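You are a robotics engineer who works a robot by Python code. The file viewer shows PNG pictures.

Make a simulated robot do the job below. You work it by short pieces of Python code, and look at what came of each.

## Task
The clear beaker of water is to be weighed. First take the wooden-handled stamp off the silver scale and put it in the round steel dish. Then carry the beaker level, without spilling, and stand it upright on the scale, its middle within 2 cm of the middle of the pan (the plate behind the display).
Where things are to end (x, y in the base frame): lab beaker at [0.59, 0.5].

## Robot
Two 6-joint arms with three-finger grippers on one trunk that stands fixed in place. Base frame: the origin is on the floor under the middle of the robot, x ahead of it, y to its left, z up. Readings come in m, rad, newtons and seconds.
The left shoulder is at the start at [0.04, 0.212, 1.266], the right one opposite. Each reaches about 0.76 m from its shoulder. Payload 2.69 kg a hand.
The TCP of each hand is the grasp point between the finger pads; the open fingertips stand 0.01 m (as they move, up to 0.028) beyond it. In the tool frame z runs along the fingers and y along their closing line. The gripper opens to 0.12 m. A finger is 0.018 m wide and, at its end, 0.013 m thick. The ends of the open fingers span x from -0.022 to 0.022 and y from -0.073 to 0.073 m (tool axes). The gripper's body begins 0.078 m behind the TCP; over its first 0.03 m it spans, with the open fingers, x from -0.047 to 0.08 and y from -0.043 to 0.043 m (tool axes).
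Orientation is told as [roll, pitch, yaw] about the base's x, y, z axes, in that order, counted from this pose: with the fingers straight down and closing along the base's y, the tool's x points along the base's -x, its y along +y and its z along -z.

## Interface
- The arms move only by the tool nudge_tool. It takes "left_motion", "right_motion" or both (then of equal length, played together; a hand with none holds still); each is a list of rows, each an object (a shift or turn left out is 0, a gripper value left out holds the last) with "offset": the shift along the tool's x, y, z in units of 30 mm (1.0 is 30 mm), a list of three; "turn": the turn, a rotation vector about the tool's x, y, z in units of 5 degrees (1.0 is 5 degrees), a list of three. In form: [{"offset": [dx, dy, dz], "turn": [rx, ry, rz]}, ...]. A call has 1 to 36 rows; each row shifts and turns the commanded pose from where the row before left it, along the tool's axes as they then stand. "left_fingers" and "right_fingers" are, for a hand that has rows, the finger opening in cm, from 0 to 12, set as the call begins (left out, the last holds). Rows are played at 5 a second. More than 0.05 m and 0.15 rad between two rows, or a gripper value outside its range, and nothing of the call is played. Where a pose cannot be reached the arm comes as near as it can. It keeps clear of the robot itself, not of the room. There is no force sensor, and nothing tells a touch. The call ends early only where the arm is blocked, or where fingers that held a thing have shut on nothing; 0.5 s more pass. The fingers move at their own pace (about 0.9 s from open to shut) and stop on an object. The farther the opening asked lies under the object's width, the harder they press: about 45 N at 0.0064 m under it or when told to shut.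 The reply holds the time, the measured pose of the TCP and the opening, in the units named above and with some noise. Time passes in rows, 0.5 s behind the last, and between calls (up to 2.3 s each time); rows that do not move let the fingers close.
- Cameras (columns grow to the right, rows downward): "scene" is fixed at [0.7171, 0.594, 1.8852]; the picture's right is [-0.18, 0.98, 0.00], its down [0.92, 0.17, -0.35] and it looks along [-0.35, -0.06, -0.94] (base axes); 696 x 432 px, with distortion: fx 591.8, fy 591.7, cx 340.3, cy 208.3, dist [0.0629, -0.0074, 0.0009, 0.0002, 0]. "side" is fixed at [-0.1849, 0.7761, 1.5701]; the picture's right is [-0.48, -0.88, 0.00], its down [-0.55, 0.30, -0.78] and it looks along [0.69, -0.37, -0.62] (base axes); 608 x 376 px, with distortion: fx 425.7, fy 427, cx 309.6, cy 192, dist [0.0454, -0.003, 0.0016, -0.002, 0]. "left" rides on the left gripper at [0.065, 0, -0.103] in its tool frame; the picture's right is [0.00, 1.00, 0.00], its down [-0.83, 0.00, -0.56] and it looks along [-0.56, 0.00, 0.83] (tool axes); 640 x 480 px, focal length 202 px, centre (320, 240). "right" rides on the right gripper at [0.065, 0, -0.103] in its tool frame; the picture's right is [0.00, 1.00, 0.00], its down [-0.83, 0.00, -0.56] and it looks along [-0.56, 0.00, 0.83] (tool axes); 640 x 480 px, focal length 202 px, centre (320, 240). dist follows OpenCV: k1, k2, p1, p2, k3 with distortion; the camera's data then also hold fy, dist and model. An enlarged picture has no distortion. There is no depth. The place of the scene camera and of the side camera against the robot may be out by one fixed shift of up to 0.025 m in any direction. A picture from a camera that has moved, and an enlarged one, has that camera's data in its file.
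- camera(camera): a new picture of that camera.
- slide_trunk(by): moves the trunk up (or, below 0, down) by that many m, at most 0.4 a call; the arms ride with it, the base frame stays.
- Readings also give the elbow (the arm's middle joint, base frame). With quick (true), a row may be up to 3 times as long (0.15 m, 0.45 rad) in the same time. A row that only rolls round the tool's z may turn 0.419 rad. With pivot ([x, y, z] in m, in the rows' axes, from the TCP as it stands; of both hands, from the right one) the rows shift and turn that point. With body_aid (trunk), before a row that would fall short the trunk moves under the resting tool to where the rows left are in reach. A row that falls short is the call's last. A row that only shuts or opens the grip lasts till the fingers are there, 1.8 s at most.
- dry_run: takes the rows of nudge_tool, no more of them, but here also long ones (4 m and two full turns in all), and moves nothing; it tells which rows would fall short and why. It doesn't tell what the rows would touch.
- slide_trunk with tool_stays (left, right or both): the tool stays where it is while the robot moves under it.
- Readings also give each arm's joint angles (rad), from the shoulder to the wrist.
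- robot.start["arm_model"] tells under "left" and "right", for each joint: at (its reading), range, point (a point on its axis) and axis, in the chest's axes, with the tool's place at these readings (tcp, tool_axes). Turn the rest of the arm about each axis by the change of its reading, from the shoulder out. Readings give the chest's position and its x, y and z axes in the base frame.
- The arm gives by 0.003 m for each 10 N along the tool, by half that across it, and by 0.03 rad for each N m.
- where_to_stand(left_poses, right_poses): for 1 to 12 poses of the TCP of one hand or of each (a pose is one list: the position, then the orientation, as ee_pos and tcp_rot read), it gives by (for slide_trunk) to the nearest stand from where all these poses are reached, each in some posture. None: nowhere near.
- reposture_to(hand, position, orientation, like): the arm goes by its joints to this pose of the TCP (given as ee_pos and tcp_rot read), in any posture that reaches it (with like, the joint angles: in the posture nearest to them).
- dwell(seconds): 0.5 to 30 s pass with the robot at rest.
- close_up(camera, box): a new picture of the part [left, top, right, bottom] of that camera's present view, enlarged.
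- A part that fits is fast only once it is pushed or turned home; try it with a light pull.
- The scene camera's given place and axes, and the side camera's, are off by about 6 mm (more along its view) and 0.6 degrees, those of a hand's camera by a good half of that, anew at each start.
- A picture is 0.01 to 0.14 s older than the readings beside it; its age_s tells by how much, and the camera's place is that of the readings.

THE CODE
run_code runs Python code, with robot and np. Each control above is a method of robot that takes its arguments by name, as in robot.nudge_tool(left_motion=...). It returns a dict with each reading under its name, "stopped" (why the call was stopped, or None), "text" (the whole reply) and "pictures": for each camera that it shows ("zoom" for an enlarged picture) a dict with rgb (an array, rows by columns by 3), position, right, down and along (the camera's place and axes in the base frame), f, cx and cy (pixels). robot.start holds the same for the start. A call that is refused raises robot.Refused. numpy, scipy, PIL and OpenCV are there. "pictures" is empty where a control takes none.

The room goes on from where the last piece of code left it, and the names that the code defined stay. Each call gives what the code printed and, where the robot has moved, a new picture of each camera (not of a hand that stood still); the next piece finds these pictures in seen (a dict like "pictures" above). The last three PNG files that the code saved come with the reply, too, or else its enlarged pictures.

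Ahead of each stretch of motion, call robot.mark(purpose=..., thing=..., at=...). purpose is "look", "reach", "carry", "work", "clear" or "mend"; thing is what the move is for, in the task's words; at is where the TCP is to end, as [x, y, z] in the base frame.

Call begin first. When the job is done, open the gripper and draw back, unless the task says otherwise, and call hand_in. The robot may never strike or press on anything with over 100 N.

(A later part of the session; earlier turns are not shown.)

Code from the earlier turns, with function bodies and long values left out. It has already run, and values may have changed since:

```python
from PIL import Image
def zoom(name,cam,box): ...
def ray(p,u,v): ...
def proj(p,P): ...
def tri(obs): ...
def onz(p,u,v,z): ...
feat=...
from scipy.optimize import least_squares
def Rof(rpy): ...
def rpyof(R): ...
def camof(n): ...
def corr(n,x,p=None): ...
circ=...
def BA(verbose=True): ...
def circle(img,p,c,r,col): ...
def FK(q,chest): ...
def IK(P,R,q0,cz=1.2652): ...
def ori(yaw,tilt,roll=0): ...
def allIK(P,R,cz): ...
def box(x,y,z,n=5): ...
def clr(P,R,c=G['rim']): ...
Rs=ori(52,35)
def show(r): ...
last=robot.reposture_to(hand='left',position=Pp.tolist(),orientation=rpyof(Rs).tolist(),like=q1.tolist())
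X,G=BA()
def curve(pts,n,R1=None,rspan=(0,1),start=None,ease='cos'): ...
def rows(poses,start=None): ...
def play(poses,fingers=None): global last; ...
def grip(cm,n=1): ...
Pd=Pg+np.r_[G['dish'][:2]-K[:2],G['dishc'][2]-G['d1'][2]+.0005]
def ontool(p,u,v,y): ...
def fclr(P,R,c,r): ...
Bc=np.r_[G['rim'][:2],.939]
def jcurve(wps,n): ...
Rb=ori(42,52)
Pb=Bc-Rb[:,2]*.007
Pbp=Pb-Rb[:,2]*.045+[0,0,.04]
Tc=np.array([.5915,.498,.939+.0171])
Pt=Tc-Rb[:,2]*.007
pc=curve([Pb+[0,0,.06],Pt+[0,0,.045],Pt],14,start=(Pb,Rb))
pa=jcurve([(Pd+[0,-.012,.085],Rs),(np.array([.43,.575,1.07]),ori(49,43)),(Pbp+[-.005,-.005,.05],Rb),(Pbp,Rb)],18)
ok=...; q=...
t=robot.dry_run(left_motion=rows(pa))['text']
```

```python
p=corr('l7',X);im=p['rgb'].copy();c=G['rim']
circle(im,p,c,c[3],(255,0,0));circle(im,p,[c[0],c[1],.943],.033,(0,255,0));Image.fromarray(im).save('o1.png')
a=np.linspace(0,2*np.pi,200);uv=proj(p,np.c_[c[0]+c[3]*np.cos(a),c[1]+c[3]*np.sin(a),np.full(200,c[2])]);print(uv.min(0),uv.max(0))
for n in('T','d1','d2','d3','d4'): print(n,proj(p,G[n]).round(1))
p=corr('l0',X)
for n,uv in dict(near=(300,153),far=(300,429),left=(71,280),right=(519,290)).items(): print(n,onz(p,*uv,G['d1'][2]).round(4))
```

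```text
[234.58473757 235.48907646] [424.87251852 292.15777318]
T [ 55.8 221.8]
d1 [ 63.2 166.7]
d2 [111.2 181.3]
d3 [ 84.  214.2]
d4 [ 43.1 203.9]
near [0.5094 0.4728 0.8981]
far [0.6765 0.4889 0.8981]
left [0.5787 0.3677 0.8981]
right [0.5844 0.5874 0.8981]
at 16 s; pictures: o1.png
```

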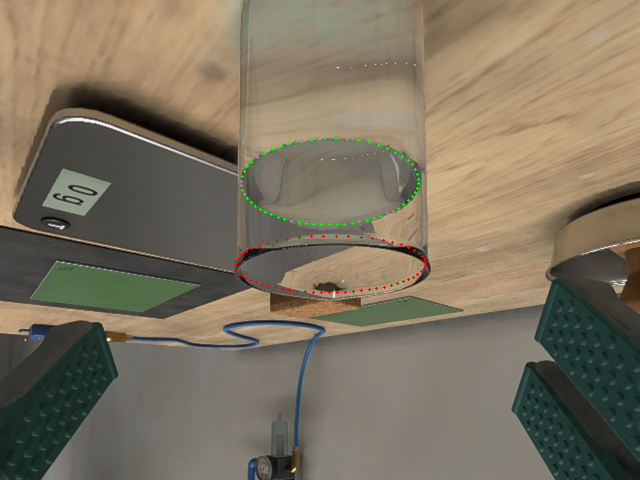

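```python
circ['rim']['l7']=[(236.5,270),(429,270),(335,244.5),(270,251),(400,251)]
feat['T']['l7']=(55,223.5);feat['d1']['l7']=(62,168.5);feat['d2']['l7']=(111,183);feat['d3']['l7']=(83,216);feat['d4']['l7']=(42,205.5)
feat['knob']['l4']=(331,272)
X,G=BA()
zt=np.mean([tri([(corr('sc1',X),61,228),(corr('sd1',X),510,158)])[0][2],tri([(corr('sc0',X),631,245),(corr('sd1',X),262,57)])[0][2]]);print('table',zt)
assert np.linalg.norm(G['rim'][:2]-Bc[:2])<.004
Bc=np.r_[G['rim'][:2],G['rim'][2]-.035];Pb=Bc-Rb[:,2]*.007+[-.001,0,.001]
ps=curve([Pb-Rb[:,2]*.025+[0,0,.008],Pb],7)
robot.mark(purpose='reach',thing='clear beaker of water',at=Pb.round(4).tolist())
play(ps,10)
zoom('sd4','side',[270,180,400,261]);zoom('sc4','scene',[200,160,360,260]);
```

```text
cost 37.41456880055095 170
[[-0.4 -0.3  5.1 -0.2 -0.4  9.6]
 [-1.2 -1.7  0.3 -9.6 -2.6 -1.7]
 [-3.1 -4.   3.8 -2.4 -2.  -4.2]
 [ 1.5  2.  -0.8  2.2 -2.5  7.2]] [ 9.4 -0.9 -4.7]
T [0.6474 0.3914 0.8994] [0.0007 0.0008 0.0009]
knob [0.5913 0.4954 0.9615] [0.0008 0.0009 0.0011]
d1 [0.5627 0.3794 0.8986] [0.0007 0.0008 0.0009]
d2 [0.5625 0.4035 0.8987] [0.0007 0.0007 0.0009]
d3 [0.6222 0.4033 0.8987] [0.0007 0.0008 0.0009]
d4 [0.6219 0.3798 0.8988] [0.0007 0.0008 0.0009]
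dishc [0.3833 0.7253 0.8943] [0.0006 0.0008 0.0014]
spout [0.4496 0.4669 0.9759] [0.0008 0.0009 0.0011]
rim [0.4207 0.442  0.9753 0.0347] [0.0007 0.0007 0.0008 0.0002]
dish [0.3832 0.7253 0.924  0.0648] [0.0006 0.0008 0.0014 0.0002]
table 0.8815500000000001
{'stopped': None, 'time': 17.6, 'left_ee_pos': [0.4152, 0.4385, 0.9448], 'left_tcp_rot': [0.01, -0.905, 0.727], 'left_finger_gap': 0.1, 'left_joint angles': [-0.03, 0.553, 0.0, 2.047, -0.136, -1.396, 0.913], 'left_elbow': [0.0627, 0.3655, 1.0148], "left joints allow a turn about the tool's z of": [3.84, -2.094], 'chest position': [0.0002, 0.0007, 1.2652]}
err mm [-0.4  0.1 -0.8] deg [0.17 0.35 0.11]
sd4 1992.6 185.2 56.0 (378, 608, 3)
sc4 2572.2 609.1 209.7 (434, 696, 3)
at 18 s; pictures: scene, left, side, sd4.png, sc4.png
```

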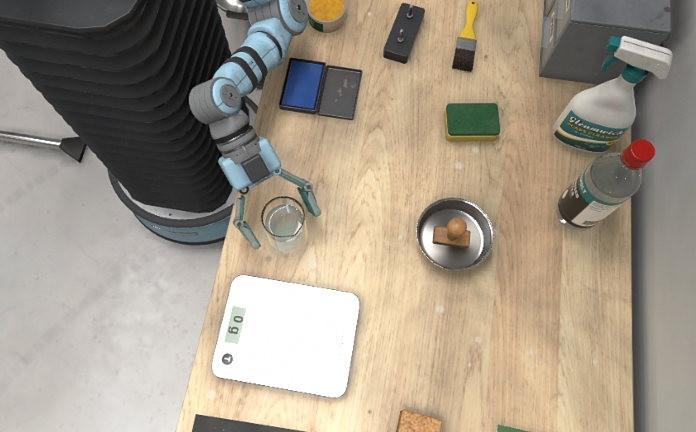

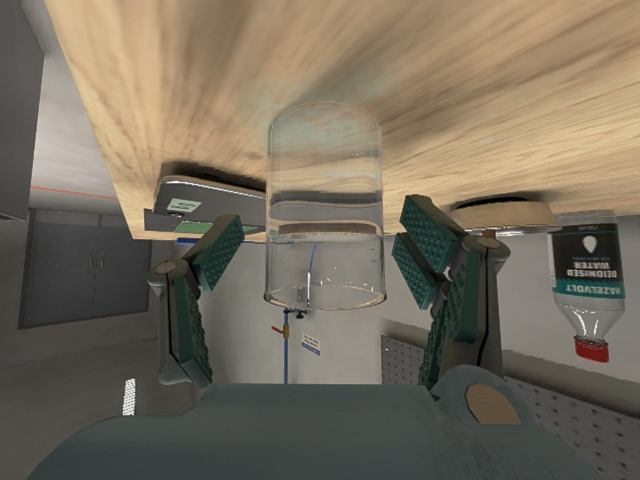

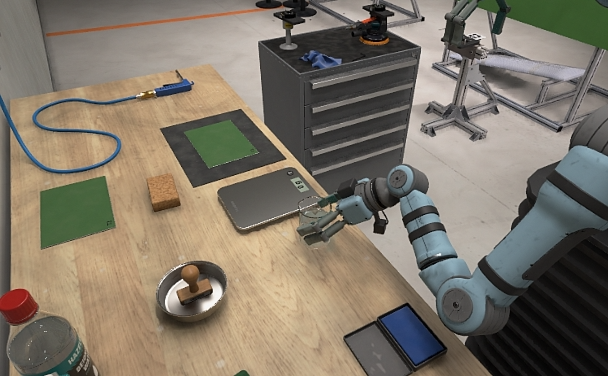

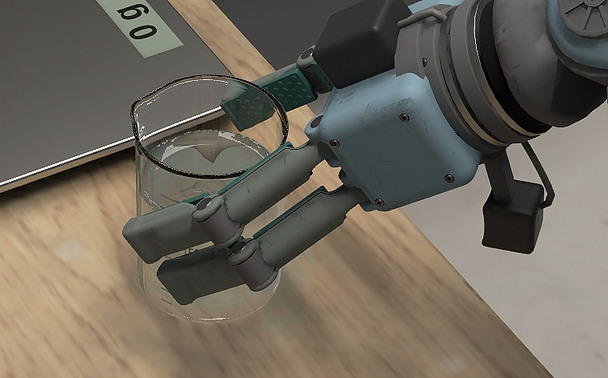

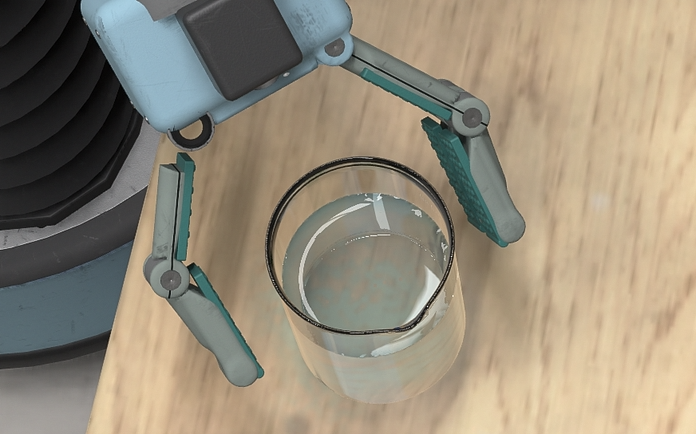

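```python
zoom('l8','left',[160,85,480,325])
grip(6.3,2)
zoom('l9','left',[160,85,480,325]);zoom('sd5','side',[270,180,400,261]);zoom('sc5','scene',[200,160,360,260]);
```

```text
l8 405.1 320.0 310.0 (480, 640, 3)
{'stopped': None, 'time': 18.8, 'left_ee_pos': [0.4157, 0.438, 0.9448], 'left_tcp_rot': [0.006, -0.913, 0.728], 'left_finger_gap': 0.0691, 'left_joint angles': [-0.035, 0.555, 0.0, 2.049, -0.141, -1.391, 0.918], 'left_elbow': [0.0594, 0.3661, 1.018], "left joints allow a turn about the tool's z of": [3.84, -2.094], 'chest position': [-0.0001, 0.0005, 1.2652]}
err mm [ 0.1 -0.4 -0.8] deg [ 0.36 -0.09 -0.02]
l9 405.1 320.0 310.0 (480, 640, 3)
sd5 1992.6 185.2 56.0 (378, 608, 3)
sc5 2572.2 609.1 209.7 (434, 696, 3)
at 19 s; pictures: scene, left, side, l9.png, sd5.png, sc5.png
```

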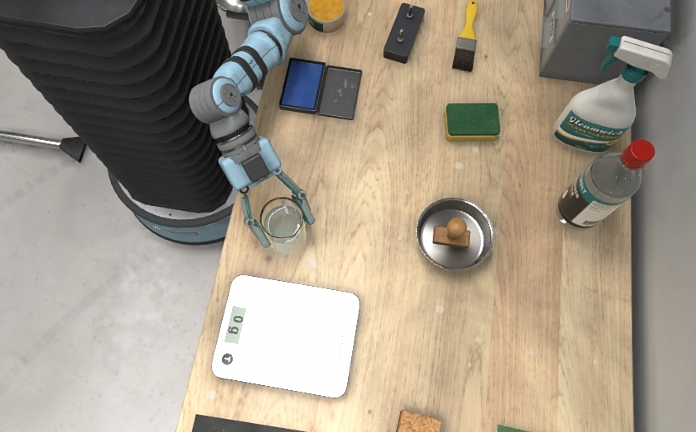

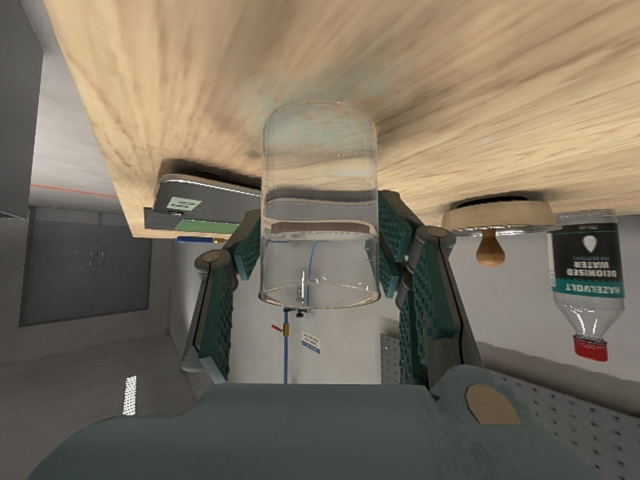

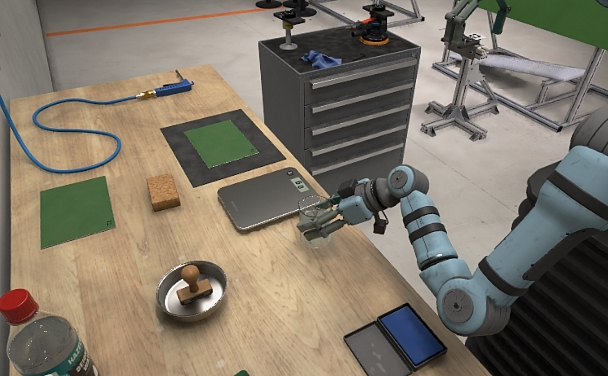

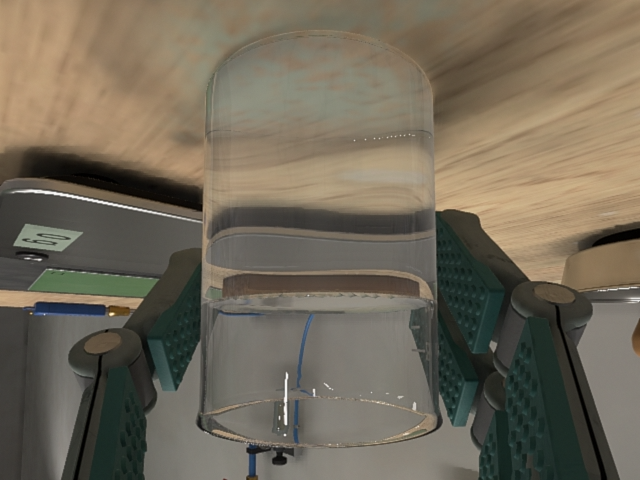

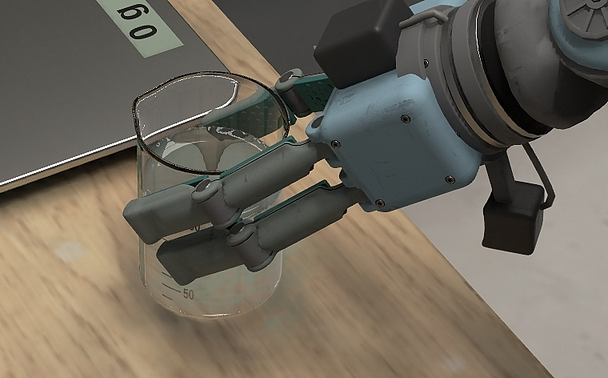

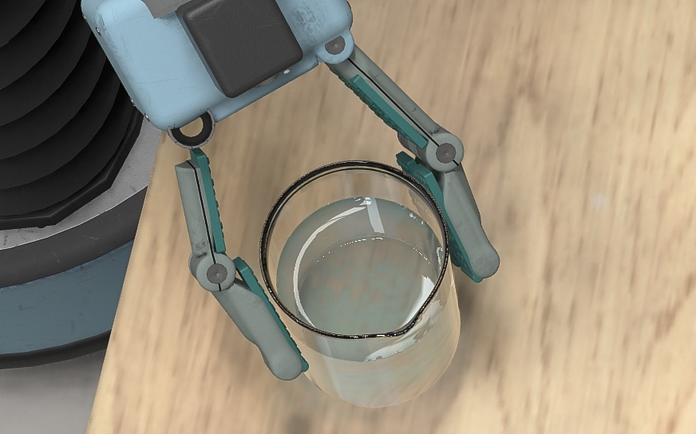

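```python
def fitrim(obs,c0):
    f=lambda c:[np.linalg.norm(onz(corr(k,X),*v,c[2])[:2]-c[:2])-G['rim'][3] for k,vs in obs.items() for v in vs]
    S=least_squares(f,c0,x_scale=.01);return S.x,np.abs(S.fun).max()
c,e=fitrim(dict(sc5=[(263,250),(358,162),(447,245),(350,337),(290,187)],sd5=[(210,72),(288,120),(210,175)]),G['rim'][:3]);print(c,e)
Tc=np.array([.591,.497]);Pt=Pb+np.r_[Tc-c[:2],G['d1'][2]-zt+.001];print(Pt)
pc=curve([Pb+[0,0,.06],Pt+[0,0,.045],Pt],26,ease='mj')
t=robot.dry_run(left_motion=rows(pc))['text'];print(t);assert 'every row' in t and np.linalg.norm(c-G['rim'][:3])<.005
robot.mark(purpose='carry',thing='clear beaker of water',at=Pt.round(4).tolist())
play(pc)
zoom('l10','left',[160,85,480,325]);zoom('sd6','side',[205,145,335,226]);zoom('sc6','scene',[195,275,385,395]);
```

```text
[0.42239453 0.44037769 0.97550895] 0.0010774080332744268
[0.58418424 0.49497447 0.96364578]
every row is in reach
{'stopped': None, 'time': 24.2, 'left_ee_pos': [0.586, 0.493, 0.9641], 'left_tcp_rot': [0.006, -0.913, 0.728], 'left_finger_gap': 0.0691, 'left_joint angles': [0.637, 0.408, 0.0, 1.152, -0.176, -1.051, 0.641], 'left_elbow': [0.224, 0.3275, 1.0626], "left joints allow a turn about the tool's z of": [3.665, -2.269], 'chest position': [0.0005, 0.0009, 1.2652]}
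err mm [ 1.8 -2.   0.5] deg [ 0.36 -0.09 -0.02]
l10 405.1 320.0 310.0 (480, 640, 3)
sd6 1990.6 488.0 218.9 (378, 608, 3)
sc6 2159.2 530.3 -242.3 (434, 696, 3)
at 24 s; pictures: scene, left, side, l10.png, sd6.png, sc6.png
```

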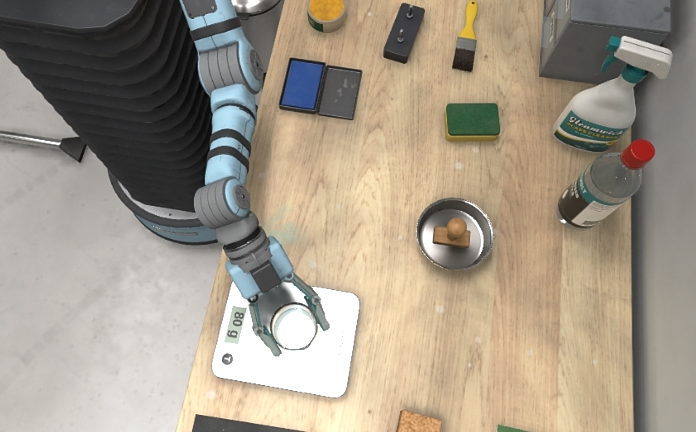

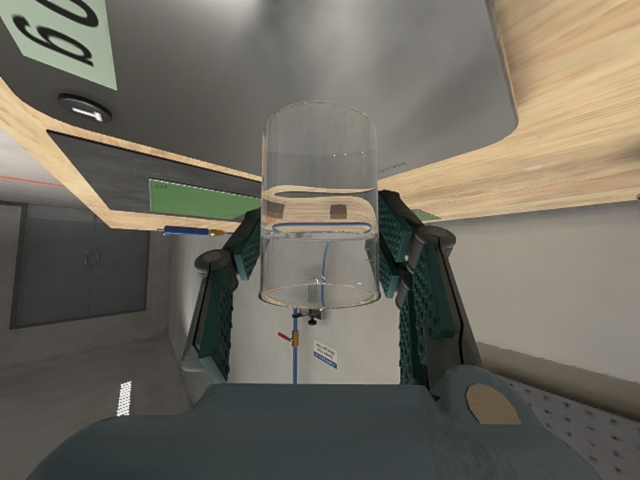

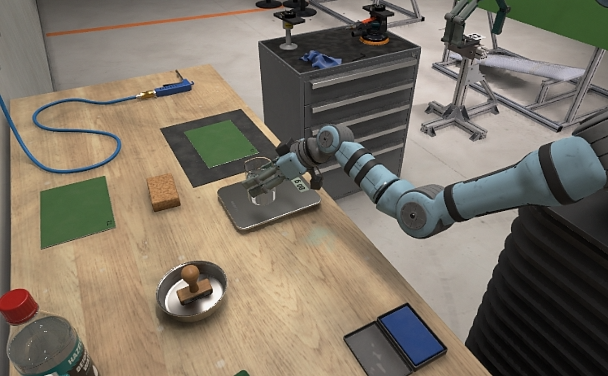

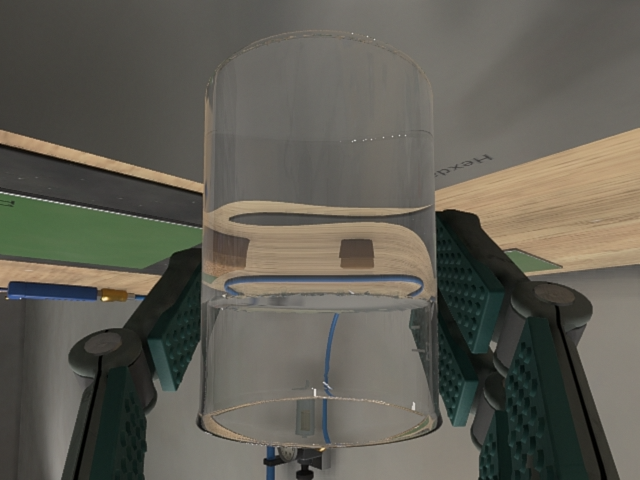

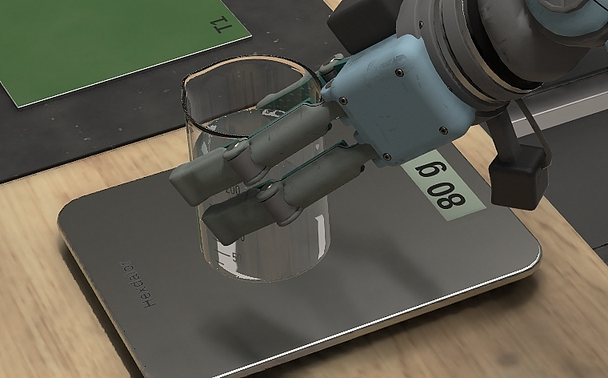

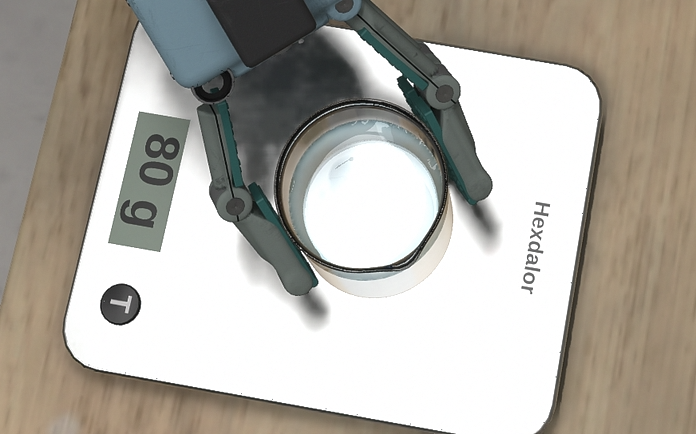

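```python
c,e=fitrim(dict(sc6=[(277,187),(362,101),(446,185),(355,270),(302,126)],sd6=[(252,57),(326,98),(250,138)]),[.59,.497,.993]);print(c,e)
assert np.linalg.norm(c[:2]-[.59,.5])<.01
Pout=Pt-Rb[:,2]*.10+[0,0,.055]
robot.mark(purpose='clear',thing='clear beaker of water',at=Pout.round(4).tolist())
p=(Pt-[0,0,.001],Rb);play([p,p],11)
zoom('sd7','side',[205,145,335,226]);
```

```text
[0.59196539 0.49553224 0.99258019] 0.0018090681379455548
{'stopped': None, 'time': 25.1, 'left_ee_pos': [0.5849, 0.496, 0.9641], 'left_tcp_rot': [0.006, -0.913, 0.728], 'left_finger_gap': 0.1099, 'left_joint angles': [0.637, 0.41, 0.0, 1.15, -0.175, -1.047, 0.641], 'left_elbow': [0.221, 0.3283, 1.0653], "left joints allow a turn about the tool's z of": [3.665, -2.269], 'chest position': [0.0002, 0.0007, 1.2652]}
err mm [0.7 1.  1.5] deg [ 0.36 -0.09 -0.02]
sd7 1990.6 488.0 218.9 (378, 608, 3)
at 25 s; pictures: scene, left, side, sd7.png
```

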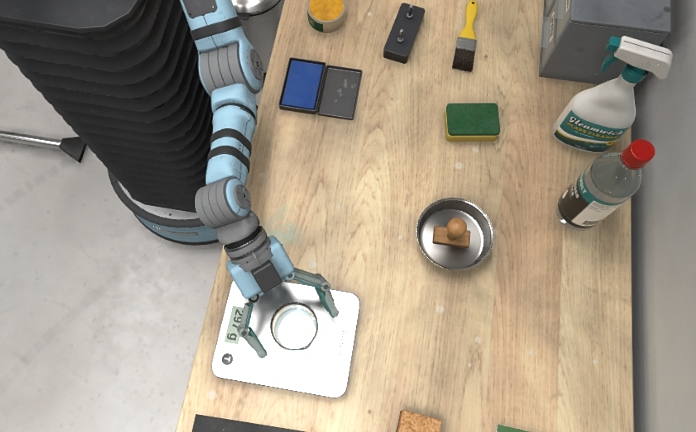

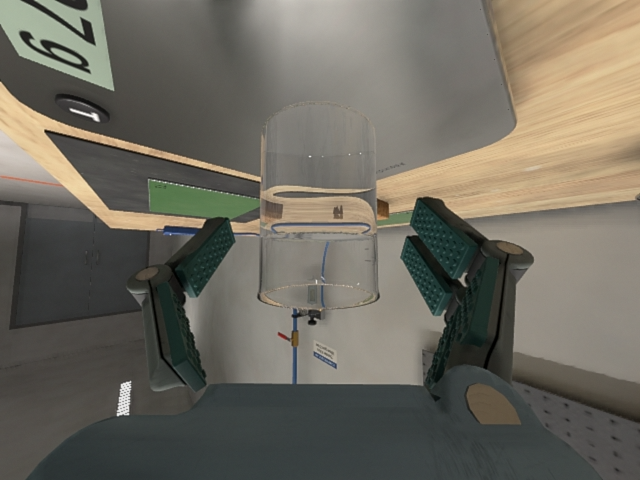

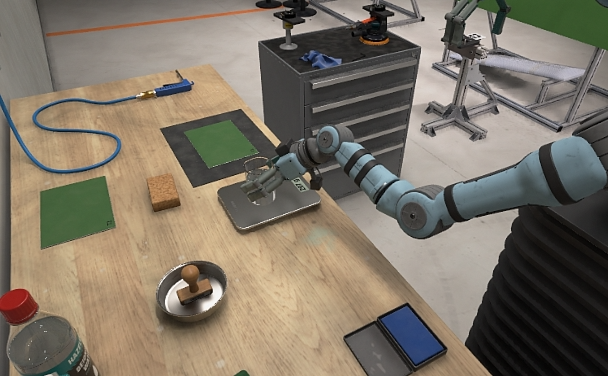

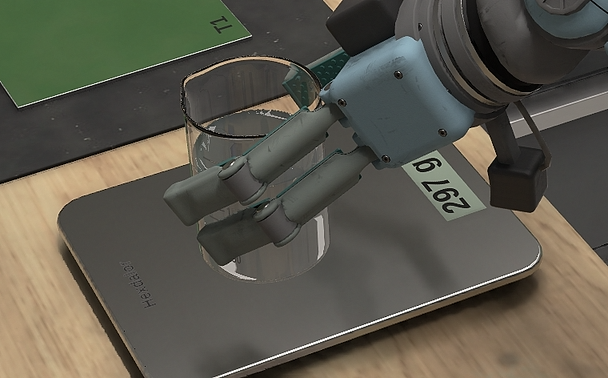

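```python
Pout=Pt-Rb[:,2]*.15+[0,0,.02]
ps=curve([Pt-Rb[:,2]*.08,Pout],9)
t=robot.dry_run(left_motion=rows(ps))['text'];print(t);assert 'every row' in t
robot.mark(purpose='clear',thing='clear beaker of water',at=Pout.round(4).tolist())
play(ps,12)
zoom('sd8','side',[205,145,335,226]);zoom('sc8','scene',[195,275,385,395]);zoom('sc9','scene',[240,170,510,338]);
```

```text
every row is in reach
{'stopped': None, 'time': 27.3, 'left_ee_pos': [0.4987, 0.4174, 1.0753], 'left_tcp_rot': [0.005, -0.913, 0.728], 'left_finger_gap': 0.1199, 'left_joint angles': [0.513, 0.396, 0.0, 1.96, -0.173, -1.742, 0.569], 'left_elbow': [0.1977, 0.3236, 1.0431], "left joints allow a turn about the tool's z of": [3.491, -2.443], 'chest position': [0.0001, 0.0006, 1.2652]}
err mm [ 2.4  1.5 -0.7] deg [ 0.34 -0.11 -0.06]
sd8 1990.6 488.0 218.9 (378, 608, 3)
sc8 2159.2 530.3 -242.3 (434, 696, 3)
sc9 1531.3 259.1 99.4 (434, 696, 3)
at 27 s; pictures: scene, left, side, sd8.png, sc8.png, sc9.png
```

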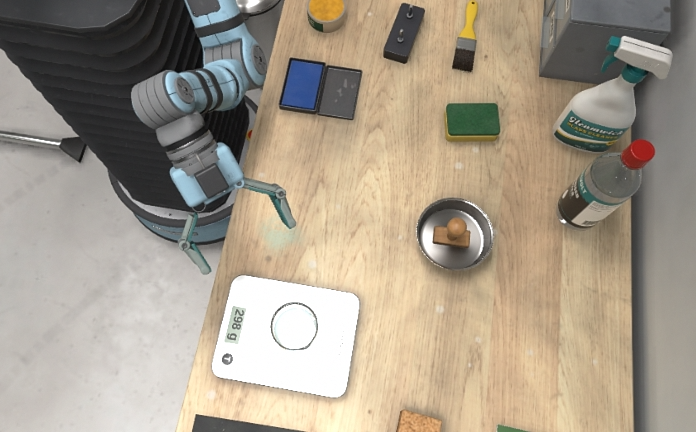

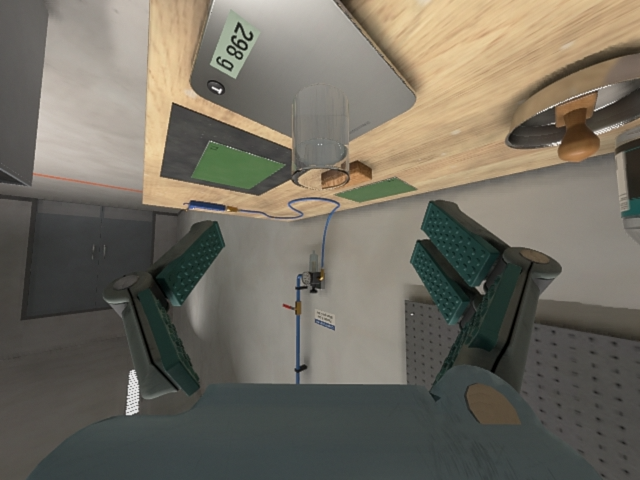

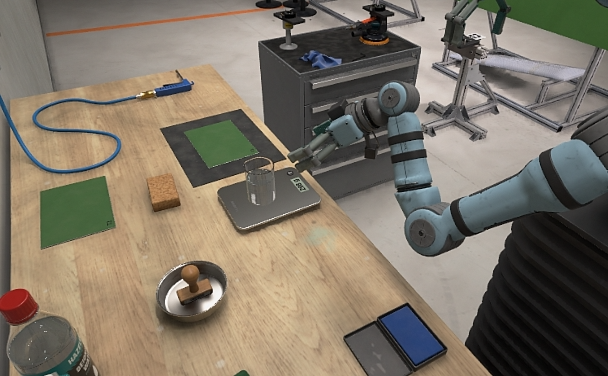

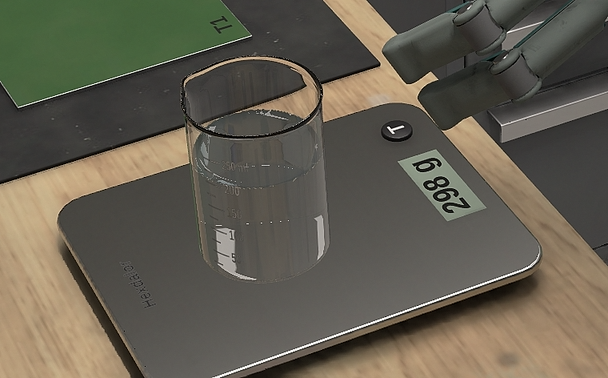

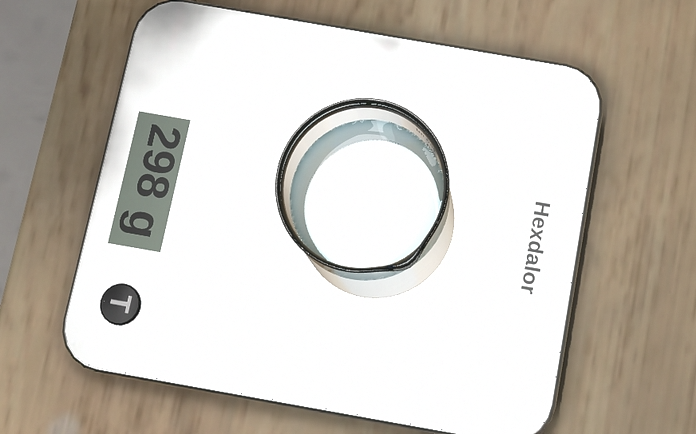

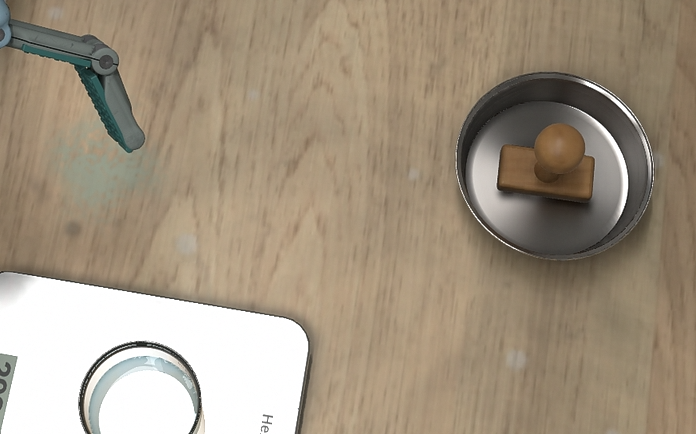

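```python
c,e=fitrim(dict(sc8=[(279,187),(363,101),(447,185),(356,270),(303,126)],sd8=[(252,57),(322,93),(252,136)]),[.59,.497,.993]);print(c,e,np.linalg.norm(c[:2]-[.59,.5]))
```

```text
[0.59206507 0.4965863  0.99345001] 0.000849872218563745 0.003989717460948084
at 27 s; pictures: none, as the robot has not moved
```

Request:
hand_in()

```text
Handed in.
```

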